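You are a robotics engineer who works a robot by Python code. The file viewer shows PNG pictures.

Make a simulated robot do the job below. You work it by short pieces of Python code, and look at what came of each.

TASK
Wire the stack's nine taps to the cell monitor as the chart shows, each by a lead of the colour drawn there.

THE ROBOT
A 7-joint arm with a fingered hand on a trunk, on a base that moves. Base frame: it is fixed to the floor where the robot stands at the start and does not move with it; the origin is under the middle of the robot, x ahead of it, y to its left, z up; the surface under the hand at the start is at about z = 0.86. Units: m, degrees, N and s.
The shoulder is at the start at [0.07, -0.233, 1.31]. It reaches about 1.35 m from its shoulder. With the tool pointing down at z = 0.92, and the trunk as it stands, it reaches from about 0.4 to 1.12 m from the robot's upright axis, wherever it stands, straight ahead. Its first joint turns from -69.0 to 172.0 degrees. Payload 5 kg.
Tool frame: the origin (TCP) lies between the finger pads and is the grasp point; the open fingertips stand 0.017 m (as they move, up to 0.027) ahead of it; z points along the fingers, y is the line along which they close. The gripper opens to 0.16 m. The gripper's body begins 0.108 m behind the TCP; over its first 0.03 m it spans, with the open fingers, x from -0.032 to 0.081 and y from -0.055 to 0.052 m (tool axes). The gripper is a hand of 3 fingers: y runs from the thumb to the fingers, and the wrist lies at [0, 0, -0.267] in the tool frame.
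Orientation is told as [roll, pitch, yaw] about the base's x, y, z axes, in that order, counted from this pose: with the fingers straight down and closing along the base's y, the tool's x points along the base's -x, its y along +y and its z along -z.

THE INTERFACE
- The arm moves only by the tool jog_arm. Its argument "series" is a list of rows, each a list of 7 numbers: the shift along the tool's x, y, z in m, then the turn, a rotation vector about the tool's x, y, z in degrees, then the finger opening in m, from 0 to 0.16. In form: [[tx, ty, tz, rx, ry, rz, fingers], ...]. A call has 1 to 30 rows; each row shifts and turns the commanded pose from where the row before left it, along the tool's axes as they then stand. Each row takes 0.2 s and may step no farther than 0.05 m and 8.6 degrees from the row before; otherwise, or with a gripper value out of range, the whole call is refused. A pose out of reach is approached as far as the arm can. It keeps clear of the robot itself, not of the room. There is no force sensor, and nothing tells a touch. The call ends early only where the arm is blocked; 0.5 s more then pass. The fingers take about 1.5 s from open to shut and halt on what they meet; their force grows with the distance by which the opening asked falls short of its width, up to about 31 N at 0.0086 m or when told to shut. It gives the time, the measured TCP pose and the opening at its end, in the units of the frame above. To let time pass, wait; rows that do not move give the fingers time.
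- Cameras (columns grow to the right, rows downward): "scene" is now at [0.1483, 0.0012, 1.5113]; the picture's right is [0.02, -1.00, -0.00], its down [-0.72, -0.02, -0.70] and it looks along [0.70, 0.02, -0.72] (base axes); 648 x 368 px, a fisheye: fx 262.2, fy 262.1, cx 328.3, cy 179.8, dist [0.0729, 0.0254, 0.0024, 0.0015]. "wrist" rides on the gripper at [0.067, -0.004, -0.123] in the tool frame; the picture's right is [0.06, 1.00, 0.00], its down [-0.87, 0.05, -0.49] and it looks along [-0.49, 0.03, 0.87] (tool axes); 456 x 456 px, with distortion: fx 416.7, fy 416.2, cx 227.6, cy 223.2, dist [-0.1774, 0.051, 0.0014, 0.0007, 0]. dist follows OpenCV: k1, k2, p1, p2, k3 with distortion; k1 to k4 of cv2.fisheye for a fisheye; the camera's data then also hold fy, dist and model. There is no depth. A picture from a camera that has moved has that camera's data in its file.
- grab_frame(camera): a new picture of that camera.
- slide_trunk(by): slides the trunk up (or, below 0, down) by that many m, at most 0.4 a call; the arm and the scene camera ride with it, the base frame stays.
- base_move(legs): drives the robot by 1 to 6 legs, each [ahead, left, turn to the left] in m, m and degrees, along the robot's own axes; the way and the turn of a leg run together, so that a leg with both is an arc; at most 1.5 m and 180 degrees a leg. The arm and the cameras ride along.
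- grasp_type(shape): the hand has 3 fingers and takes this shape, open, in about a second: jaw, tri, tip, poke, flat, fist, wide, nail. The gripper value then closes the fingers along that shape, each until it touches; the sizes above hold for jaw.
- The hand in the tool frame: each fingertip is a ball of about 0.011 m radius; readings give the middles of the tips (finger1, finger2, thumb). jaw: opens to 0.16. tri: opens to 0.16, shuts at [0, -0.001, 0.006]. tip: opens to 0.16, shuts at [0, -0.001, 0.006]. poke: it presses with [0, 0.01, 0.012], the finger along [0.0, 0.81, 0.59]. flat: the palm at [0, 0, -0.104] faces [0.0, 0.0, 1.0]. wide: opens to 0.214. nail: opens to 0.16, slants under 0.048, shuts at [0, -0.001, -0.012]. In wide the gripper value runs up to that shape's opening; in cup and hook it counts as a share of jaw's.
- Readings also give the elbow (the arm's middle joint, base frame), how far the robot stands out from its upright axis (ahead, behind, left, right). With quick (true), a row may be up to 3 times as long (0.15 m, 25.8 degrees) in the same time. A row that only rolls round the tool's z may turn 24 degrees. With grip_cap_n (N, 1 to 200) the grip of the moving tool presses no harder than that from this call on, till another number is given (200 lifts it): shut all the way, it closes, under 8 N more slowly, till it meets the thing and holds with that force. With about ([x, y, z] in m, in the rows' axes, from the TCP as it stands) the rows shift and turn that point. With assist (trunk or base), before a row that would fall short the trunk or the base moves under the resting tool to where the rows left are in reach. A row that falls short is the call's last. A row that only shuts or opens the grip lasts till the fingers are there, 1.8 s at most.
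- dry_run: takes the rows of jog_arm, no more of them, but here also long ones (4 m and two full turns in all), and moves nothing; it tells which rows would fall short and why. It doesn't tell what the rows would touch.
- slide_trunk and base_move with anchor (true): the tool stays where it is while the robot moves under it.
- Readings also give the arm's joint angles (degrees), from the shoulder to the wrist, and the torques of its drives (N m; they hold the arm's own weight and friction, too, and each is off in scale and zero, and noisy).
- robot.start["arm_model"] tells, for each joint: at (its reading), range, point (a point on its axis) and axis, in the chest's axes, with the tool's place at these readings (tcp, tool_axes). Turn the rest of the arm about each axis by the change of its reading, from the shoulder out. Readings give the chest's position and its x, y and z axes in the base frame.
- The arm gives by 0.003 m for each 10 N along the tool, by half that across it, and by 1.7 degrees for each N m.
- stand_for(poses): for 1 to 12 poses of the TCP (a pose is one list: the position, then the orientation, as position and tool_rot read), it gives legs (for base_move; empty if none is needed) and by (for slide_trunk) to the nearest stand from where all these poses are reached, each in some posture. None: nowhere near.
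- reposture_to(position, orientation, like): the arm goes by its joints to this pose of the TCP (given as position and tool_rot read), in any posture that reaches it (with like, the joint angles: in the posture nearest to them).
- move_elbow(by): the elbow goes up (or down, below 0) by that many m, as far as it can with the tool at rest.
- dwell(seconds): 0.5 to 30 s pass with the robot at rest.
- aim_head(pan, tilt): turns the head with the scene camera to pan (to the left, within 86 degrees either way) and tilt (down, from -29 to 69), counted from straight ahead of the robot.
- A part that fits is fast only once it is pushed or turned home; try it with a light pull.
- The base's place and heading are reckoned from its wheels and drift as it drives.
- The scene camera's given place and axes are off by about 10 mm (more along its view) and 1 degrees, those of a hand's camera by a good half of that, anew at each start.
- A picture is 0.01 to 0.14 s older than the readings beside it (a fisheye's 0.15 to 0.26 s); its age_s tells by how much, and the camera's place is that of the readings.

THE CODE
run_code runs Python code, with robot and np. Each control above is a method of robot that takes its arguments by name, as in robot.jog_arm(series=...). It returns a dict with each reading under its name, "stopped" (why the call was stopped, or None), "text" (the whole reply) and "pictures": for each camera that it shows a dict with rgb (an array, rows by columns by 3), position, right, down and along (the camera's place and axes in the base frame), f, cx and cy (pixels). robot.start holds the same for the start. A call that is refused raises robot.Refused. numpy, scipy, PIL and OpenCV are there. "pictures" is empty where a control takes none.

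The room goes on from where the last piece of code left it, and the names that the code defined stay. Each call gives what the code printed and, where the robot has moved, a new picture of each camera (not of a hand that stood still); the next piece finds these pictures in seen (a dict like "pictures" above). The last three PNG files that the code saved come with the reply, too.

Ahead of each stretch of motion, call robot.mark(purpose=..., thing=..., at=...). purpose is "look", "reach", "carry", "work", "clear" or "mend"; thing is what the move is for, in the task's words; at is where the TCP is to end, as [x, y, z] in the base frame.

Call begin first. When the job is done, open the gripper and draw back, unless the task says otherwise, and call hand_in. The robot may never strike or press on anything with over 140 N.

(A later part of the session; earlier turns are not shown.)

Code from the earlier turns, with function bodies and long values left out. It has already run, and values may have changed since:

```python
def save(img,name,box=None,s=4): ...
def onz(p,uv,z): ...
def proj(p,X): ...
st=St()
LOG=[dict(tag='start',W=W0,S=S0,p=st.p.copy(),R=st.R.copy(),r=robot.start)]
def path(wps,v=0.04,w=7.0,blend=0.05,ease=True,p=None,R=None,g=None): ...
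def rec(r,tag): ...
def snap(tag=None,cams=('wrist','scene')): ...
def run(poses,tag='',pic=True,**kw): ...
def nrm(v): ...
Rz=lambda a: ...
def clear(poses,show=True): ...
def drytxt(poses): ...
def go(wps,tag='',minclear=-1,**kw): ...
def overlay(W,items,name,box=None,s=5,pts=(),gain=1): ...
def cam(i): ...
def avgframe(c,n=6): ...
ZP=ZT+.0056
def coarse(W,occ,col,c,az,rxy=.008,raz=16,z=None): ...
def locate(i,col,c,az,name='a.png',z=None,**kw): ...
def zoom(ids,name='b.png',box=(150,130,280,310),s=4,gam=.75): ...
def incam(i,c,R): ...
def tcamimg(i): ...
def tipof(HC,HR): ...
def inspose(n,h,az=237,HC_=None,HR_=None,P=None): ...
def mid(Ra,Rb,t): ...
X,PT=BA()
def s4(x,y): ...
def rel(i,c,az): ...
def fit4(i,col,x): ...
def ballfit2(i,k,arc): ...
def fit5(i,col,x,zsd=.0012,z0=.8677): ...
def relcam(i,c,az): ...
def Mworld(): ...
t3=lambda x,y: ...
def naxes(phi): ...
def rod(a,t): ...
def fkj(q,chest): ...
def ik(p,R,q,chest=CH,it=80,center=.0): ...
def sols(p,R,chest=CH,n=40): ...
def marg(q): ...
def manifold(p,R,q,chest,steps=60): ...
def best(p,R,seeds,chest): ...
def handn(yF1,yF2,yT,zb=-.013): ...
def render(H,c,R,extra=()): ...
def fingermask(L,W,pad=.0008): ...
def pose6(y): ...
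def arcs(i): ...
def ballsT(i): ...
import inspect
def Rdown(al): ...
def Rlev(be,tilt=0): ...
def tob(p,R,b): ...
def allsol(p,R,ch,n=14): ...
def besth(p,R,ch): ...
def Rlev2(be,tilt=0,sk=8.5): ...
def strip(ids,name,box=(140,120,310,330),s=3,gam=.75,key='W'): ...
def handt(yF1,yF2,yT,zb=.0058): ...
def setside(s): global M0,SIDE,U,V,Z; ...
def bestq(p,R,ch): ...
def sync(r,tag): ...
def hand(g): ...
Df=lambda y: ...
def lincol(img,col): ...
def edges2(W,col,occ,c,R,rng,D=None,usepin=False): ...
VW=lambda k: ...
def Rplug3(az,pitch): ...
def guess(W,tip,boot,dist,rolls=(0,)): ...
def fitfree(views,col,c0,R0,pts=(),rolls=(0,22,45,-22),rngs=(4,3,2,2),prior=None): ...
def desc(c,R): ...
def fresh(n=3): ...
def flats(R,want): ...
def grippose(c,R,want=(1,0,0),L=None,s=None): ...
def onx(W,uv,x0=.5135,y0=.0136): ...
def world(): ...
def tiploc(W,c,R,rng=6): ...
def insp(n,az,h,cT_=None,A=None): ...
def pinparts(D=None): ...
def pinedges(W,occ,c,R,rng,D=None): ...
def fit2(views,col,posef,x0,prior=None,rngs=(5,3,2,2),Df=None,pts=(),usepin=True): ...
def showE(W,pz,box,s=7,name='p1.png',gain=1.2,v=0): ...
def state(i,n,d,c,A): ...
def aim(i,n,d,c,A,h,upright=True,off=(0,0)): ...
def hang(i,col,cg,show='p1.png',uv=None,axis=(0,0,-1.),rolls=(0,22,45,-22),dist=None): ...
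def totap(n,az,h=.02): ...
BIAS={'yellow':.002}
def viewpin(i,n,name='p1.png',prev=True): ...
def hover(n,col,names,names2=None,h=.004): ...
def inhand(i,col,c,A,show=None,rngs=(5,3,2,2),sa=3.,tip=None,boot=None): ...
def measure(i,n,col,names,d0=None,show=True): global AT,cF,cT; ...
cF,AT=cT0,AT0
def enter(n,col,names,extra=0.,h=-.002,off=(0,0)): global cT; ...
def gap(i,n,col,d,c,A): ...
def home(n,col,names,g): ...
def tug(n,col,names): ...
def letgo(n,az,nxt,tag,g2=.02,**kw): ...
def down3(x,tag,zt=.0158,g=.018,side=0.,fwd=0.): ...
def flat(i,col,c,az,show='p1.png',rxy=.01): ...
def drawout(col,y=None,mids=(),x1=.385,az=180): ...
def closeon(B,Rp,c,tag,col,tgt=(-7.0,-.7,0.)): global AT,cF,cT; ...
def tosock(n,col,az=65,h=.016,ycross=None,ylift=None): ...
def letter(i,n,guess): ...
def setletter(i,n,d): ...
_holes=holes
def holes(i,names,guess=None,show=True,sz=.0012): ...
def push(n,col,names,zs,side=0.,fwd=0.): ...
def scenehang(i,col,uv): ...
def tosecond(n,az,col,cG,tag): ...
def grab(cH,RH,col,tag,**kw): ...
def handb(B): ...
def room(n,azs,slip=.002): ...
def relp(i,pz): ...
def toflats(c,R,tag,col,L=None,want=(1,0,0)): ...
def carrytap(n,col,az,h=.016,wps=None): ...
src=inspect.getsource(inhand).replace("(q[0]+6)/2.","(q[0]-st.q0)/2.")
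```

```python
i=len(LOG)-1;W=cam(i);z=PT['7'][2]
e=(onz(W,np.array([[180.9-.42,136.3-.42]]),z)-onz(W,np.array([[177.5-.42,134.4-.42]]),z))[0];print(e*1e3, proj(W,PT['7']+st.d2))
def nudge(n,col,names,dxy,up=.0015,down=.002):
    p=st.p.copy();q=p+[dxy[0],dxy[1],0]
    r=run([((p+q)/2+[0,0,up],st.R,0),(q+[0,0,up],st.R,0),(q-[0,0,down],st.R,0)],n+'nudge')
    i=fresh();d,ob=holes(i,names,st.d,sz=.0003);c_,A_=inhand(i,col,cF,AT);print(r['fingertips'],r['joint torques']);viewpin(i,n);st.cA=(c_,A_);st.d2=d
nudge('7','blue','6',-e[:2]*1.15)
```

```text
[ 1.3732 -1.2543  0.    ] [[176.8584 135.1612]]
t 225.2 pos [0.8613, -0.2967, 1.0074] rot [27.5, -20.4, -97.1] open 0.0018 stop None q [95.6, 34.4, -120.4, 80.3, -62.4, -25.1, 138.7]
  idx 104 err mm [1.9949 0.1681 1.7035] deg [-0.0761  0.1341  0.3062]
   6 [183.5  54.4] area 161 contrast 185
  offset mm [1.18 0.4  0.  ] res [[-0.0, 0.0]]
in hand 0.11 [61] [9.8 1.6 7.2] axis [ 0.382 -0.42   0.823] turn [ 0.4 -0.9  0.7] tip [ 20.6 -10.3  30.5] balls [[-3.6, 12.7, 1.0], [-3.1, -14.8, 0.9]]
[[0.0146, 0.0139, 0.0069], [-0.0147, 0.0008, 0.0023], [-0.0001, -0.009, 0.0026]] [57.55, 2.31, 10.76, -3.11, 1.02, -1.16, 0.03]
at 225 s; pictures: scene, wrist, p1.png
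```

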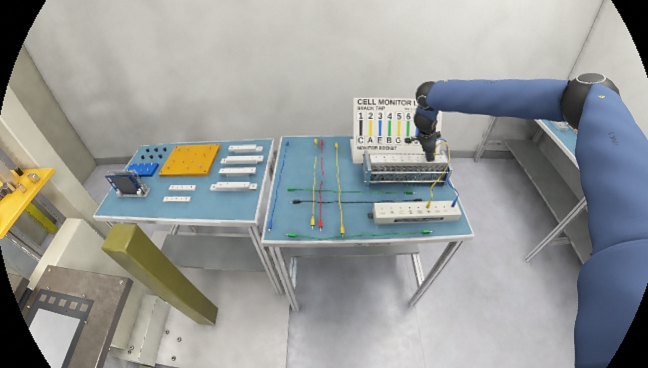

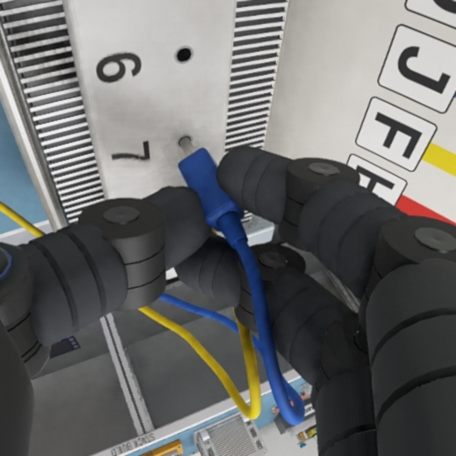

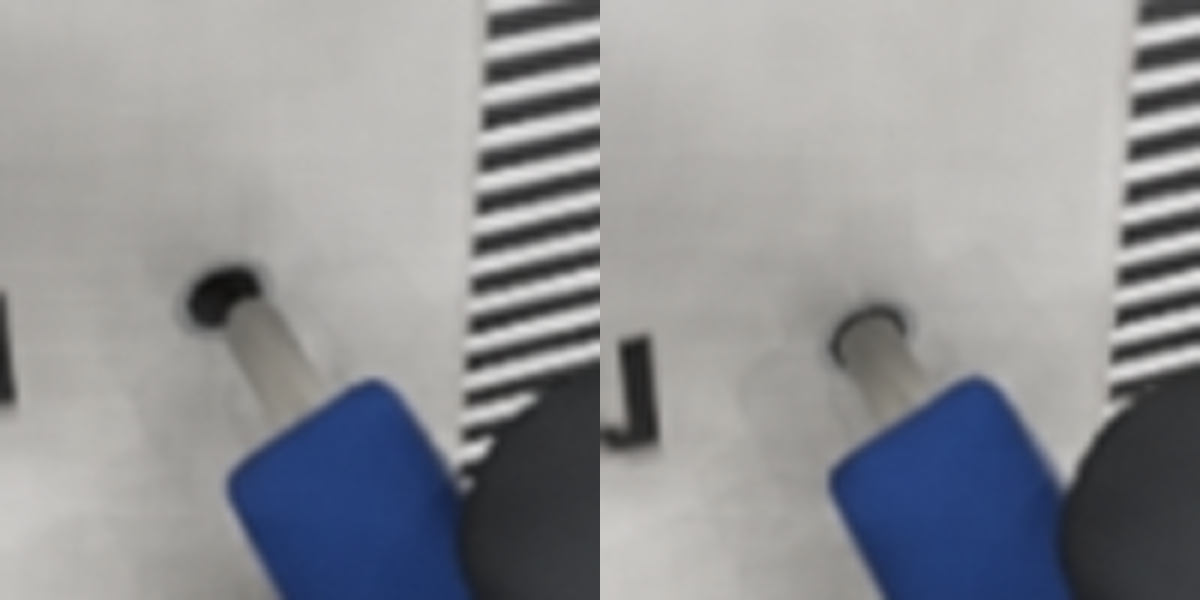

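```python
BIAS['blue']=.0016
def seat(n,col,names,first=.010,**kw):
    g=push(n,col,names,(first*.27,first*.64,first),**kw)
    if .002<g<.009:
        g=home(n,col,names,g)
        if g<.0012: g=tug(n,col,names)
    return g
seat('7','blue','6',first=.009)
```

```text
t 226.0 pos [0.8602, -0.2964, 0.9996] rot [27.5, -20.4, -97.1] open 0.0018 stop None q [95.3, 34.1, -121.0, 79.8, -61.6, -25.0, 138.7]
  idx 105 err mm [0.8949 0.4681 2.9035] deg [-0.0761  0.1341  0.3062]
[[0.0146, 0.0139, 0.0069], [-0.0147, 0.0008, 0.0023], [-0.0006, -0.0087, 0.0018]] [53.5, 3.1, 8.51, -3.08, 1.19, -0.54, 0.14]
gap mm 5.5 tilt [0.1 0.5] lat [0.2 0.3] 0.13 [33] 15
t 226.9 pos [0.8579, -0.2969, 0.9925] rot [27.8, -20.4, -97.3] open 0.0025 stop None q [94.4, 34.0, -120.8, 79.3, -60.8, -25.5, 138.3]
  idx 106 err mm [-1.4051 -0.0319  9.1355] deg [-0.112  -0.1447  0.2105]
[[0.0153, 0.0149, 0.0064], [-0.0141, 0.0008, 0.0028], [0.0001, -0.007, 0.0014]] [41.56, 2.39, 3.37, -3.93, 1.48, 0.86, 0.24]
gap mm 0.2 tilt [ 0.4 -0.2] lat [0.  0.4] 0.1 [31] 14
t 227.6 pos [0.8601, -0.296, 0.993] rot [27.4, -20.5, -97.0] open 0.002 stop None q [94.6, 34.1, -120.6, 79.6, -61.5, -25.3, 138.3]
  idx 107 err mm [ 0.7949  0.8681 -1.    ] deg [-0.1636  0.2396  0.3712]
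[58.19, 3.9, 9.02, -5.64, 0.98, -1.41, 0.23]
gap mm 0.4 tilt [ 0.7 -0. ] lat [-0.   0.6] 0.14 [33] 15
at 228 s; pictures: scene, wrist, p2.png, p1.png
```

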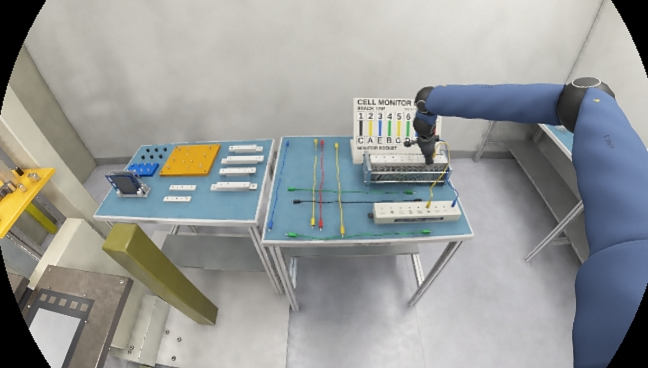

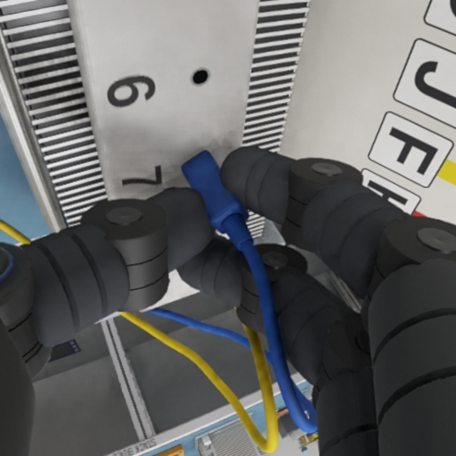

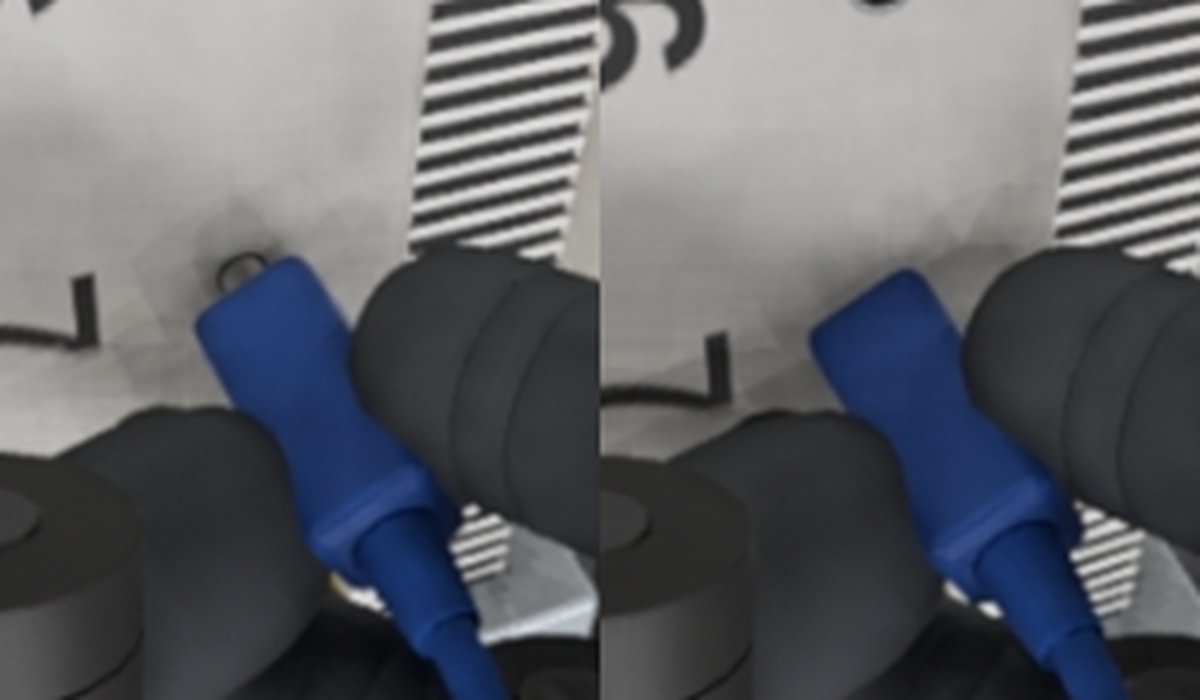

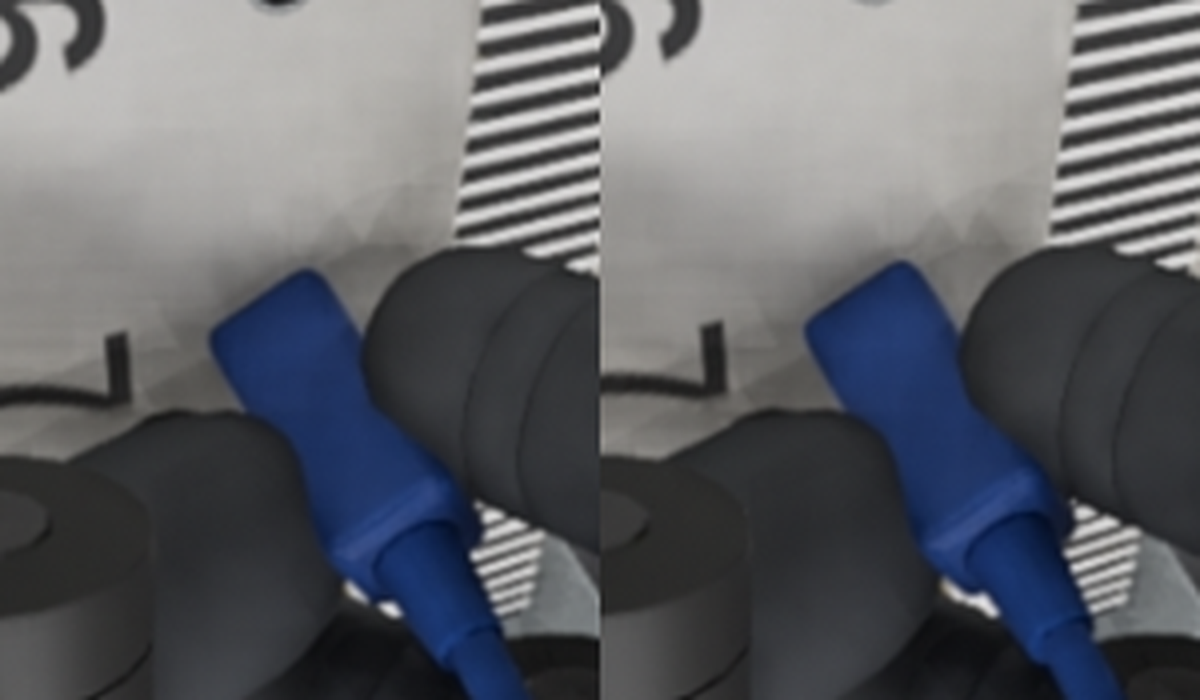

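```python
def tofirst(n,az,col,c,paz,via=None):
    letgo(n,az,None,n+'rel',g2=.019);k=len(LOG)-1
    robot.mark(purpose="reach",thing="the %s lead's first plug"%col,at=[c[0],c[1],.878]);R=Rdown(paz);p=st.p
    w=via or [((p[0]-.07,p[1]+.10,1.075),mid(st.R,R,.3),.019),((c[0]+.02,c[1]-.03,.97),R,.019)]
    r=go(w+[((c[0]-.0015,c[1]+.002,.91),R,.019)],'pre',v=.04,w=7,blend=.04,minclear=.01)
    i=fresh();strip([k],'p2.png',box=(60,60,340,340),s=2,gam=1);save(LOG[i]['S']['rgb'],'p3.png',(340,120,490,250),5);return flat(i,col,c,paz)
xr,yr=tofirst('7',300,'red',[.587,.143],183)
```

```text
rows 6 clear: {'stack': (np.float64(6.2), 0, 3), 'strip': (np.float64(-3.8), 0, 3), 'p8': (np.float64(-1.3), 0, 2)}
t 229.9 pos [0.8408, -0.2646, 1.0367] rot [27.4, -20.4, -97.0] open 0.0176 stop None q [97.6, 33.9, -119.2, 84.8, -66.9, -25.7, 143.3]
  idx 108 err mm [ 0.6699  0.0678 -0.9381] deg [-0.0644  0.227   0.3714]
rows 18 clear: {'table': (np.float64(31.6), 17, 1)}
t 234.7 pos [0.5849, 0.1421, 0.9083] rot [0.0, 0.3, 3.1] open 0.0179 stop None q [93.5, 12.1, -120.7, 95.8, -60.0, 0.4, 79.9]
  idx 109 err mm [-0.6 -2.9 -1.7] deg [-0.016   0.2996  0.1   ]
flat [  0.5863   0.1427 184.6143] [118] 0.46 score 0.99 | free z [  0.5853   0.1427   0.8703 184.6963] 0.27
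at 235 s; pictures: scene, wrist, p2.png, p3.png, p1.png
```

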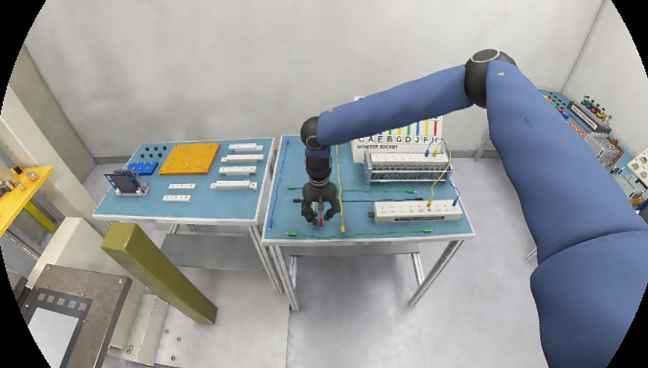

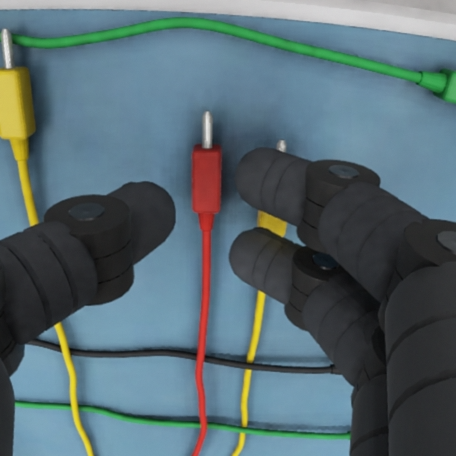

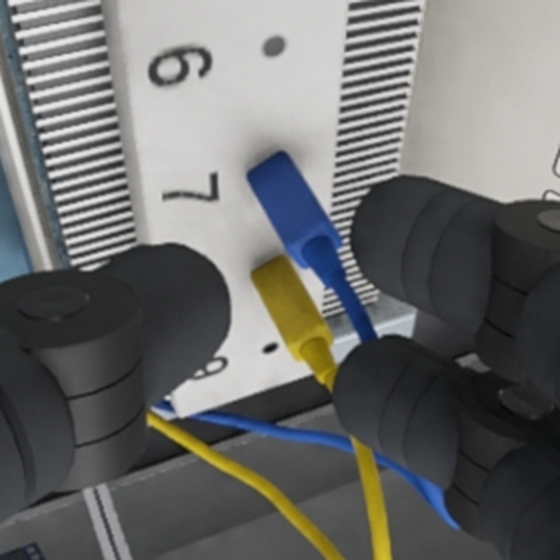

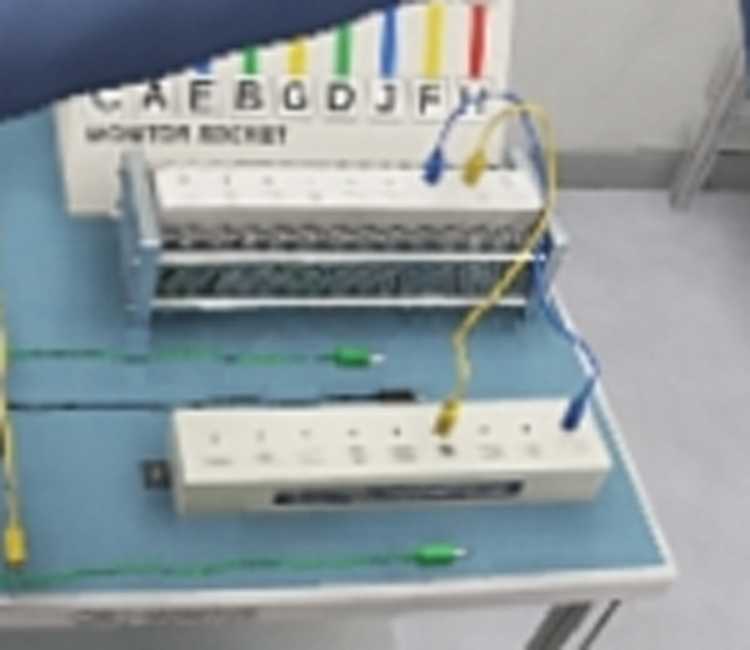

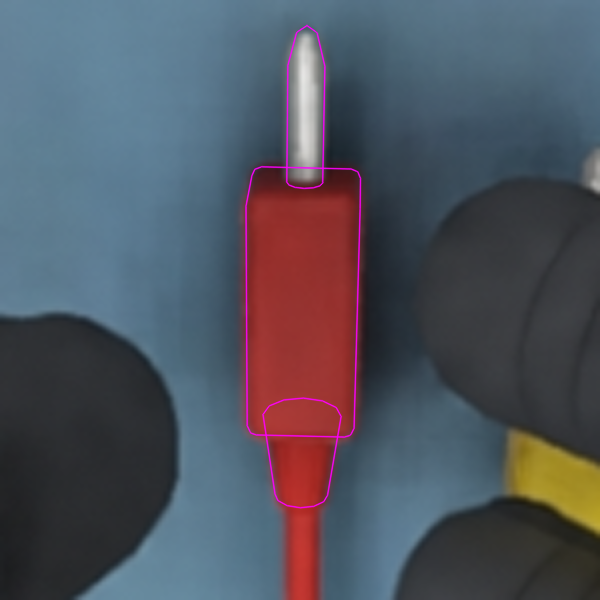

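```python
def pick3(x,col,side=0.,g=.018):
    i=down3(x,col+'down',side=side,g=g,zt=.0152);x2,y2=flat(i,col,x,x[2],None,rxy=.006)
    B=np.array(LOG[i]['r']['fingertips']);cc,A=incam(i,np.array([x2[0],x2[1],ZP]),Rz(x2[2]));Q=(B-cc)@A*1e3;print(np.round(Q,1).tolist())
    ax=Q[:,0].mean();h=(Q[:,2]-[4.6,4.6,6.0]).mean();lat=((Q[0,1]+Q[1,1])/2+15.9+Q[2,1]-17.3)/2
    print('axial %.1f height %.1f lateral %.1f'%(ax,h,lat));strip([i],'p2.png',box=(120,110,330,330),s=2.5)
    if abs(ax)>4 or h>3 or abs(lat)>4.5: print('NOT CLOSED');return False
    Rp=Rz(x2[2]);p=st.p+Rp@[-ax*1e-3,-lat*.6e-3,-np.clip(h,0,2.5)*1e-3]
    r=run([(p,st.R,0.)]*3,col+'close',grip_cap_n=5);print(r['fingertips'],r['opening'])
    i=fresh();strip([i-1,i],'p1.png',box=(120,110,330,330),s=2.5);return True
pick3([.586,.1427,184.6],'red',side=-.0025)
```

```text
rows 4 clear: {'table': (np.float64(-0.7), 3, 1)}
t 236.0 pos [0.5877, 0.1407, 0.8796] rot [0.2, -0.1, 4.8] open 0.0176 stop None q [90.8, 11.5, -122.2, 93.4, -57.9, -1.4, 76.5]
  idx 110 err mm [ 1.2618 -1.9153  1.8622] deg [ 0.2075 -0.0833  0.2002]
[[0.0153, 0.0201, 0.0065], [-0.0149, 0.0141, 0.004], [0.0002, -0.0206, 0.0049]] ball heights [10.1 12.7 11.6]
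flat [  0.5849   0.1414 181.7558] [132] 0.23 score 0.83 | free z [  0.5847   0.1414   0.8682 181.7705] 0.2
[[14.4, -18.6, 4.5], [-16.1, -14.2, 7.1], [-2.8, 21.2, 6.0]]
axial -1.5 height 0.8 lateral 1.7
t 237.8 pos [0.5872, 0.1406, 0.8793] rot [-0.4, -0.1, 4.9] open 0.0074 stop None q [90.9, 11.2, -122.3, 93.3, -58.3, -1.4, 76.7]
  idx 111 err mm [ 2.3048 -2.9838  2.3732] deg [-0.3903 -0.1328  0.2996]
[[0.015, 0.0142, 0.0063], [-0.0149, 0.0136, 0.0057], [-0.0004, -0.0189, 0.0051]] 0.0074
at 238 s; pictures: scene, wrist, p2.png, p1.png
```

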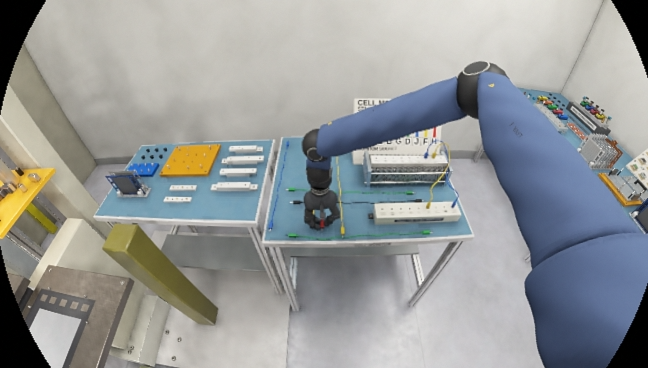

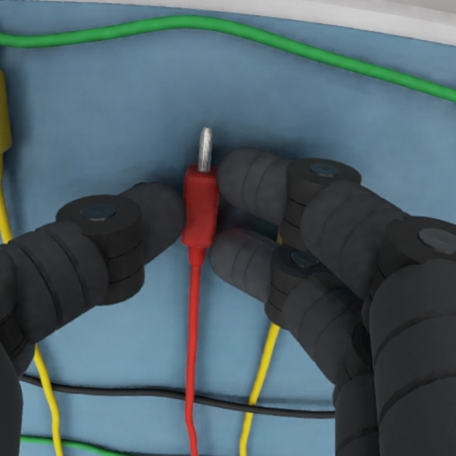

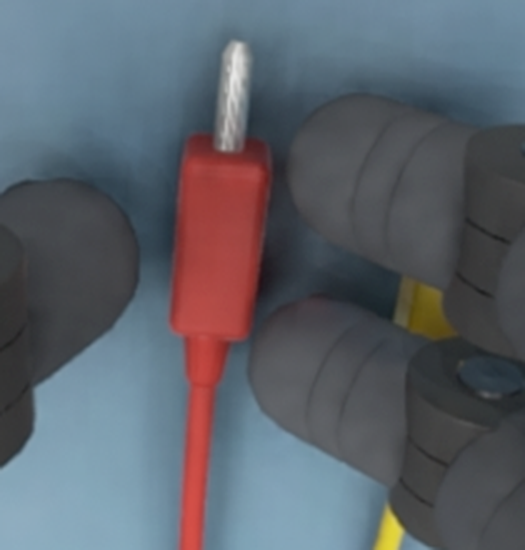

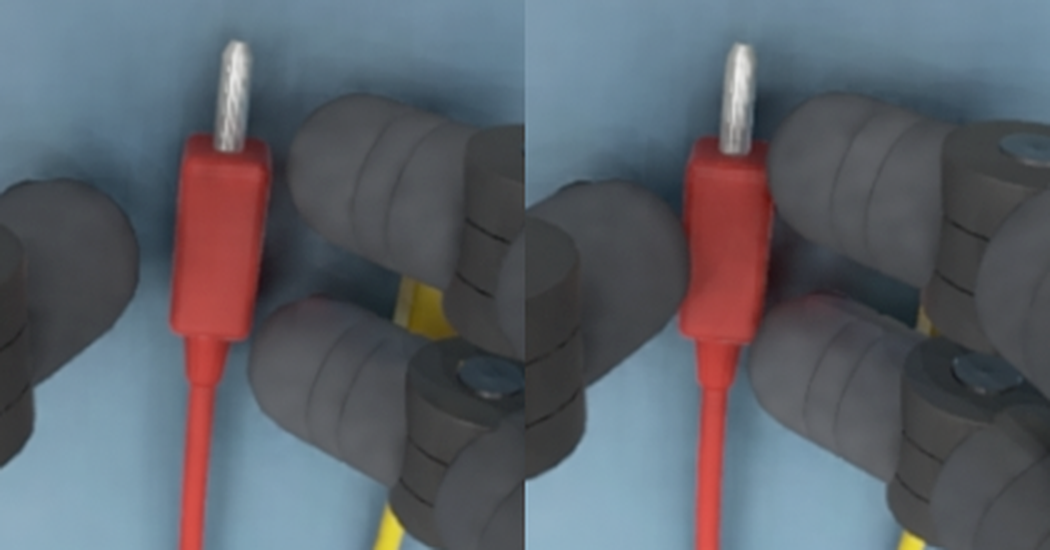

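```python
def drawout(col,y=None,mids=(),x1=.39,az=180,zh=.93):
    p=st.p.copy();y=p[1] if y is None else y;xe=x1-(y-.1)*.05
    robot.mark(purpose="carry",thing="the %s plug, over the table's edge to take it there by its flats"%col,at=[xe,y,.82])
    r=go([(p+[0,0,.008],None,None),(p+st.R[:,0]*.008+[0,0,.02],None,None)]+list(mids)+[((xe+.11,y,zh),Rplug3(az,6),None),((xe+.01,y,zh-.01),Rplug3(az,0),None),((xe-.005,y,.865),Rplug3(az,-14),None),((xe,y,.82),Rplug3(az,-27),None)],'out',v=.024,w=6,blend=.014)
    print(r['fingertips'],r['opening']);i=len(LOG)-1
    r=run([(st.p,st.R,.036)],'rel',grip_cap_n=200,pic=False);r=robot.dwell(seconds=1.0);rec(r,'settle');snap();j=fresh()
    strip([i,j],'p2.png',box=(100,60,330,330),s=2);return np.array([xe+.09,y,.725])
cg=drawout('red',az=183)
cH,RH=hang(len(LOG)-1,'red',cg)
```

```text
rows 15 clear: {'table': (np.float64(9.3), 0, 1)}
t 241.3 pos [0.3882, 0.1407, 0.8206] rot [-0.1, -26.7, 3.0] open 0.0056 stop None q [82.4, 1.7, -132.9, 119.2, -67.7, -51.3, 117.6]
  idx 112 err mm [ 0.3792 -2.8838  0.6   ] deg [-0.1048  0.2949 -0.0452]
[[0.0149, 0.0152, 0.0058], [-0.0149, 0.0136, 0.0057], [0.0001, -0.0159, 0.006]] 0.0056
t 242.7 pos [0.3883, 0.141, 0.8204] rot [-0.3, -26.7, 3.0] open 0.0353 stop None q [82.4, 1.6, -132.9, 119.1, -67.9, -51.2, 117.7]
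  idx 113 err mm [ 0.4792 -2.5838  0.4   ] deg [-0.283   0.2856 -0.1355]
   (0.15, [71]) c [0.4681 0.1427 0.7333] droop 86.9 az 183.0 left [ 0.01  1.   -0.  ]
   (0.15, [68]) c [0.4699 0.143  0.7316] droop 87.6 az 180.6 left [-0.06  1.    0.  ]
   (0.15, [67]) c [0.4685 0.1429 0.7328] droop 88.3 az 184.6 left [-0.04  1.   -0.  ]
at 245 s; pictures: scene, wrist, p2.png, p1.png
```

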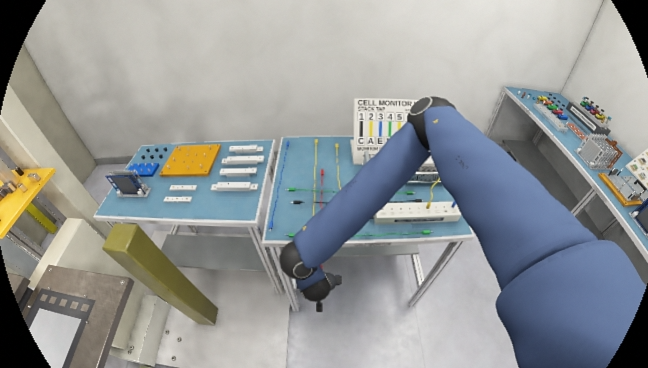

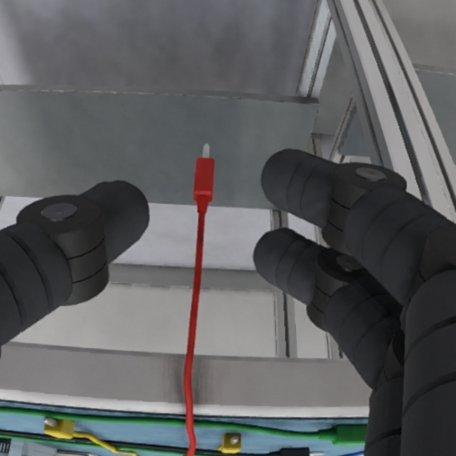

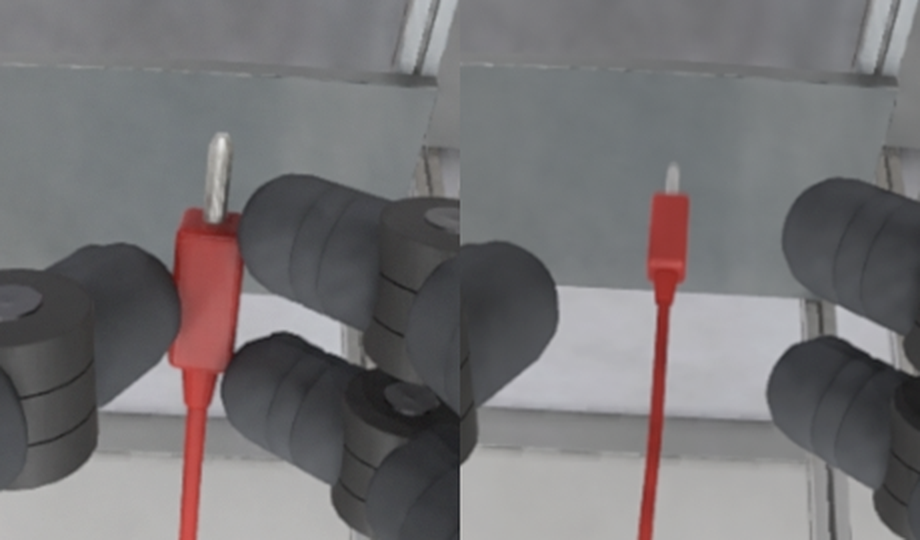

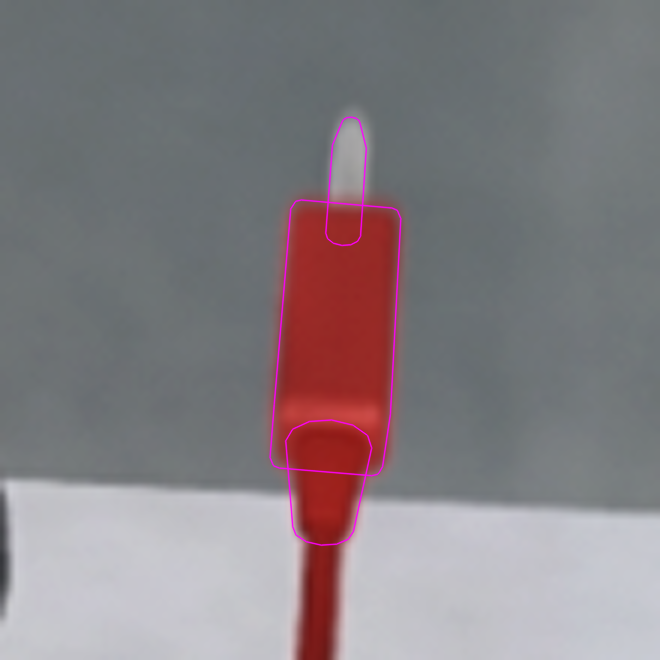

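```python
st.q0=-6
cH=cH+nrm(cH-cam(len(LOG)-1)['position'])*.004
robot.mark(purpose="reach",thing="the red plug, hanging at the edge",at=list(grippose(cH,RH)[0]))
c1,R1,B=grab(cH,RH,'red','r1')
```

```text
rows 8 clear: {'table': (np.float64(15.8), 7, 2)}
t 247.1 pos [0.4739, 0.1415, 0.7432] rot [17.6, -27.2, -31.2] open 0.0355 stop None q [72.2, 12.2, -126.1, 106.7, -53.5, -59.9, 117.0]
  idx 115 err mm [-0.7151  0.7441 -2.5385] deg [-0.1279 -0.0472  0.0773]
(0.15, [133]) c [0.4737 0.1431 0.7278] droop 85.5 az 180.0 left [-0.05  1.    0.  ]
[[-12.1, 30.2, 3.8], [-4.1, -27.1, -9.7]]
shift [ 1.1 -2.2  2.9]
t 249.0 pos [0.4773, 0.1389, 0.7437] rot [17.6, -27.2, -31.2] open 0.0017 stop None q [72.3, 12.4, -126.4, 106.5, -52.5, -59.6, 116.1]
  idx 116 err mm [-0.272   0.238  -0.7336] deg [-0.1279 -0.0472  0.0773]
[[0.0149, 0.0119, 0.0071], [-0.0145, -0.0011, 0.0013], [-0.0003, -0.0097, 0.0037]]
in hand 0.14 [66] [10.1 -1.   9.5] axis [ 0.374 -0.459  0.806] turn [ 3.2  0.6 -2.4] tip [ 20.7 -14.   32.3] balls [[-6.0, 12.5, 0.1], [-4.5, -14.0, 1.0]]
at 249 s; pictures: scene, wrist, p2.png, p1.png
```

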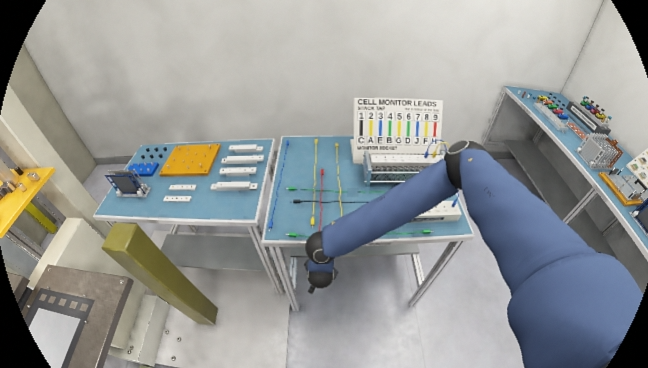

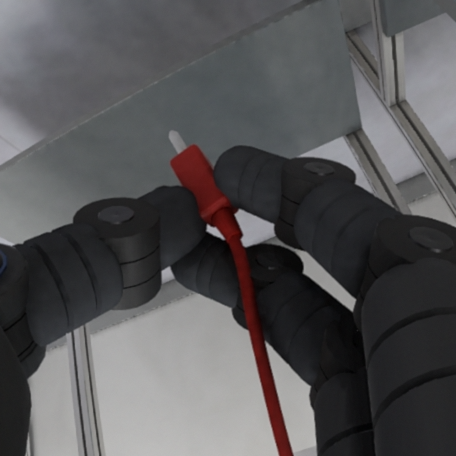

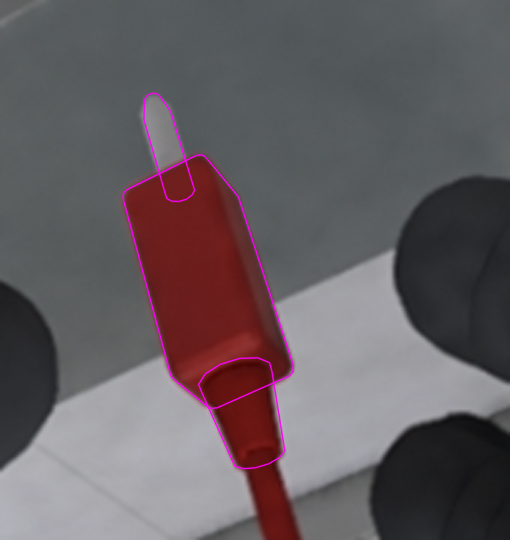

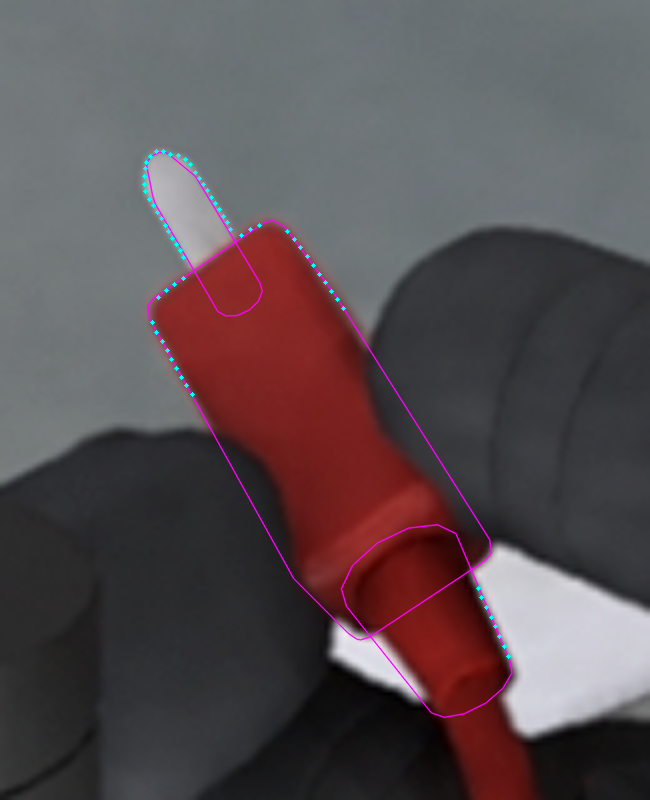

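```python
st.q0=-5.2
room('H',(35,45,55,65,75,85));print();room('9',(20,35,50,65,80,295,310,325,340))
```

```text
35 {'panel': [5, 3, 1], 'F': [37, 36, 35], 'J': [-14, -14, -13]}
45 {'panel': [5, 3, 1], 'F': [42, 41, 36], 'J': [-11, -10, -9]}
55 {'panel': [5, 3, 1], 'F': [46, 42, 35], 'J': [-5, -4, -3]}
65 {'panel': [5, 3, 1], 'F': [49, 42, 35], 'J': [0, 2, 3]}
75 {'panel': [5, 3, 1], 'F': [48, 41, 34], 'J': [6, 8, 9]}
85 {'panel': [5, 3, 1], 'F': [46, 39, 33], 'J': [12, 13, 14]}

20 {'panel': [5, 3, 1], '8': [1, 0, -1], '7': [31, 30, 29]}
35 {'panel': [5, 3, 1], '8': [6, 5, 4], '7': [36, 35, 34]}
50 {'panel': [5, 3, 1], '8': [11, 10, 7], '7': [42, 41, 36]}
65 {'panel': [5, 3, 1], '8': [15, 11, 3], '7': [49, 42, 36]}
80 {'panel': [5, 3, 1], '8': [15, 8, 1], '7': [48, 41, 34]}
295 {'panel': [5, 3, 1], '8': [15, 16, 17], '7': [45, 46, 47]}
310 {'panel': [5, 3, 1], '8': [11, 11, 11], '7': [39, 40, 40]}
325 {'panel': [5, 3, 1], '8': [5, 6, 6], '7': [34, 34, 35]}
340 {'panel': [5, 3, 1], '8': [-1, 0, 1], '7': [31, 30, 30]}
at 249 s; pictures: none, as the robot has not moved
```

```python
BIAS['red']=.002
tosock('H','red',az=71,h=.018,ycross=-.325)
```

```text
rows 37 clear: {'mon': (np.float64(36.2), 36, 3), 'table': (np.float64(23.4), 0, 2), 'pJ': (np.float64(16.9), 36, 3)}
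t 257.7 pos [0.6563, -0.3407, 0.966] rot [29.9, -21.6, 33.4] open 0.0014 stop None q [89.8, 59.4, -115.8, 80.7, -48.4, 36.8, -11.3]
  idx 118 err mm [ 1.0481 -1.0424  0.2711] deg [-0.0257  0.424   0.2113]
at 259 s; pictures: scene, wrist, p1.png, p2.png
```

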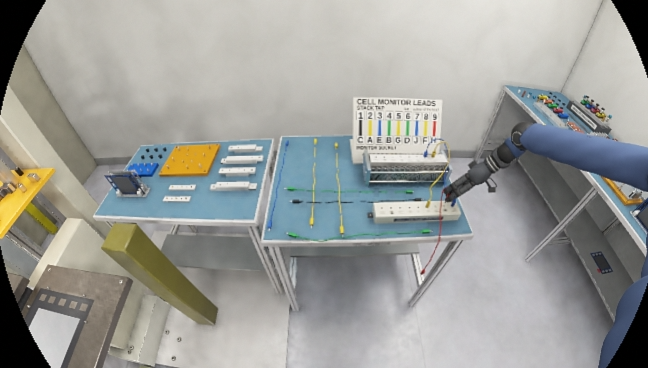

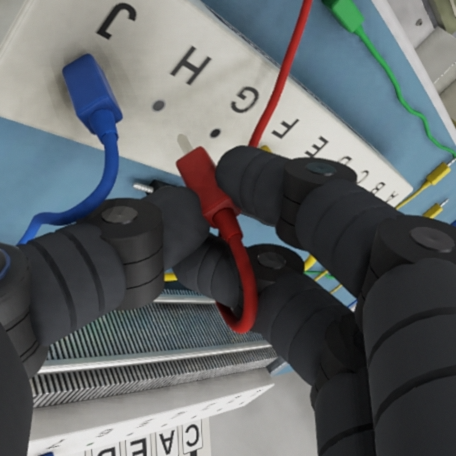

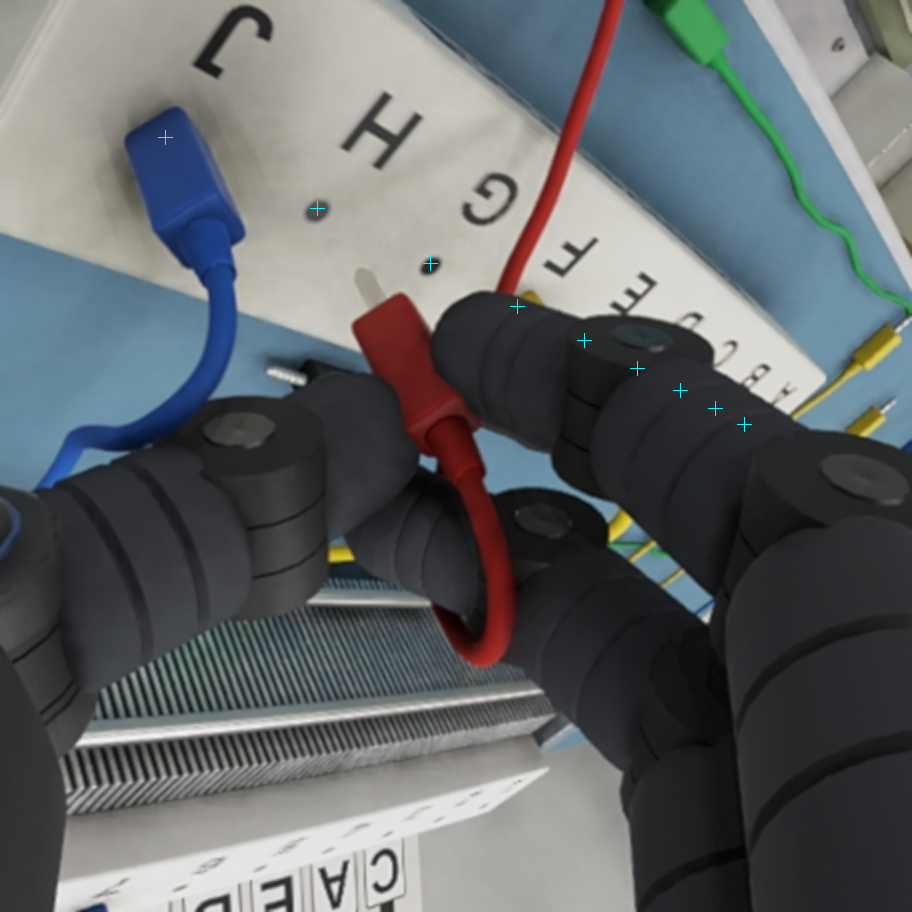

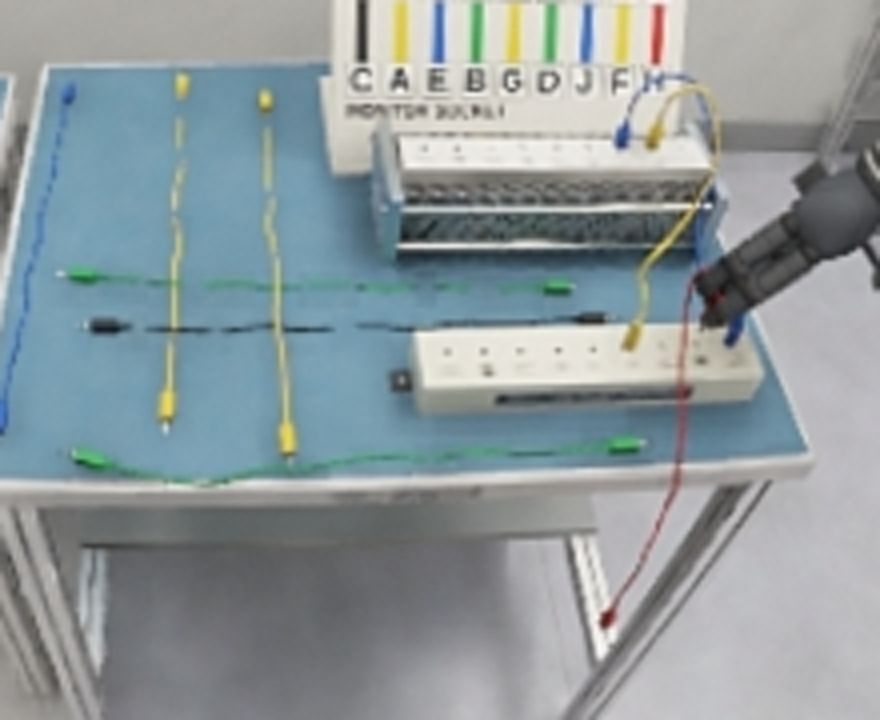

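```python
_holes.__defaults__=(None,True,.0007);holes.__defaults__=(None,True,.0007)
setletter(118,'H',holes(118,'HG',show=False)[0])
hover('H','red','HG','H')
```

```text
letter at [-20.6  -0.5  -0. ] area 72
   H [158.1 105.1] area 98 contrast 95
   G [214.9 132.7] area 61 contrast 147
  offset mm [0.45 0.38 0.15] res [[0.0, 0.1], [-0.0, -0.1]]
in hand 0.15 [59] [9.8 0.4 9.2] axis [ 0.333 -0.397  0.856] turn [ 0.9 -4.7  2.1] tip [ 19.2 -10.8  33.4] balls [[-4.6, 11.8, -0.3], [-4.0, -14.2, 0.6]]
tip-hole mm [-0.2  2.3 18.6] tilt deg [-0.7  5. ]
rows 4 clear: {'mon': (np.float64(22.8), 3, 3), 'pF': (np.float64(37.3), 3, 2), 'pJ': (np.float64(9.0), 3, 3)}
t 261.4 pos [0.6562, -0.3381, 0.9516] rot [24.7, -19.7, 35.0] open 0.0014 stop None q [90.1, 59.1, -116.3, 83.0, -48.8, 30.5, -10.3]
  idx 119 err mm [1.2347 0.2593 0.1294] deg [-0.1164 -0.0189 -0.0429]
   H [173.8 128.3] area 99 contrast 112
  offset mm [ 0.54 -0.05  0.  ] res [[0.0, -0.0]]
in hand 0.23 [61] [ 9.3  0.4 10. ] axis [ 0.372 -0.412  0.832] turn [0.1 2.8 0.3] tip [ 19.9 -11.2  33.6] balls [[-5.1, 12.0, -1.3], [-4.6, -14.0, -0.4]]
tip-hole mm [-0.8  0.3  3.8] tilt deg [-0.9 -2.5]
at 261 s; pictures: scene, wrist, p1.png
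```

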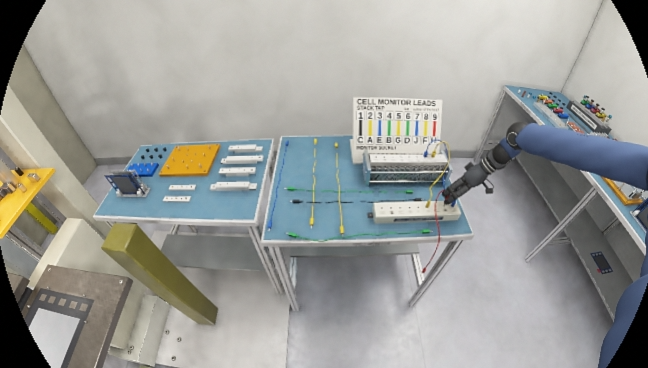

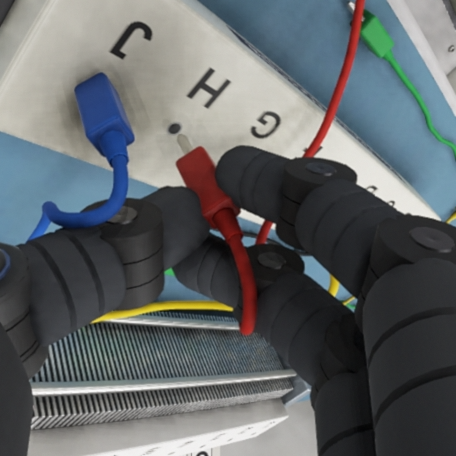

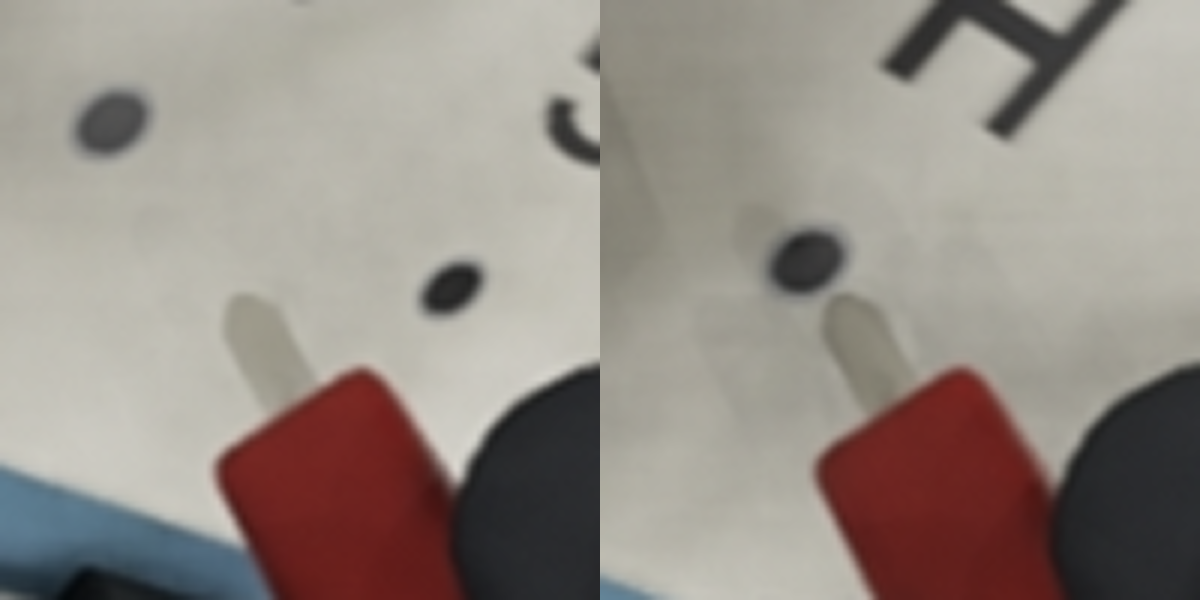

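```python
enter('H','red','@H')
```

```text
tip-hole mm [-0.8  0.3  3.8] tilt deg [-0.9 -2.5]
move [ 0.8 -0.3 -5.8]
t 262.3 pos [0.6555, -0.3386, 0.947] rot [24.7, -19.7, 35.0] open 0.0014 stop None q [89.6, 58.8, -116.2, 82.6, -48.4, 30.5, -10.5]
  idx 120 err mm [-0.2248  0.0714  1.3216] deg [-0.1164 -0.0189 -0.0429]
   letter area 76 of 72
in hand 0.15 [60] [ 9.2  0.4 10.3] axis [ 0.374 -0.411  0.832] turn [-0.4  0.   0.1] tip [ 19.8 -11.2  33.9] balls [[-5.3, 12.0, -1.5], [-4.9, -14.0, -0.7]]
[[0.0149, 0.0119, 0.0071], [-0.0147, -0.0013, 0.003], [0.0003, -0.0094, 0.0036]] [44.98, 4.74, 11.22, -2.54, 1.75, 0.3, 0.1]
at 262 s; pictures: scene, wrist, p1.png
```

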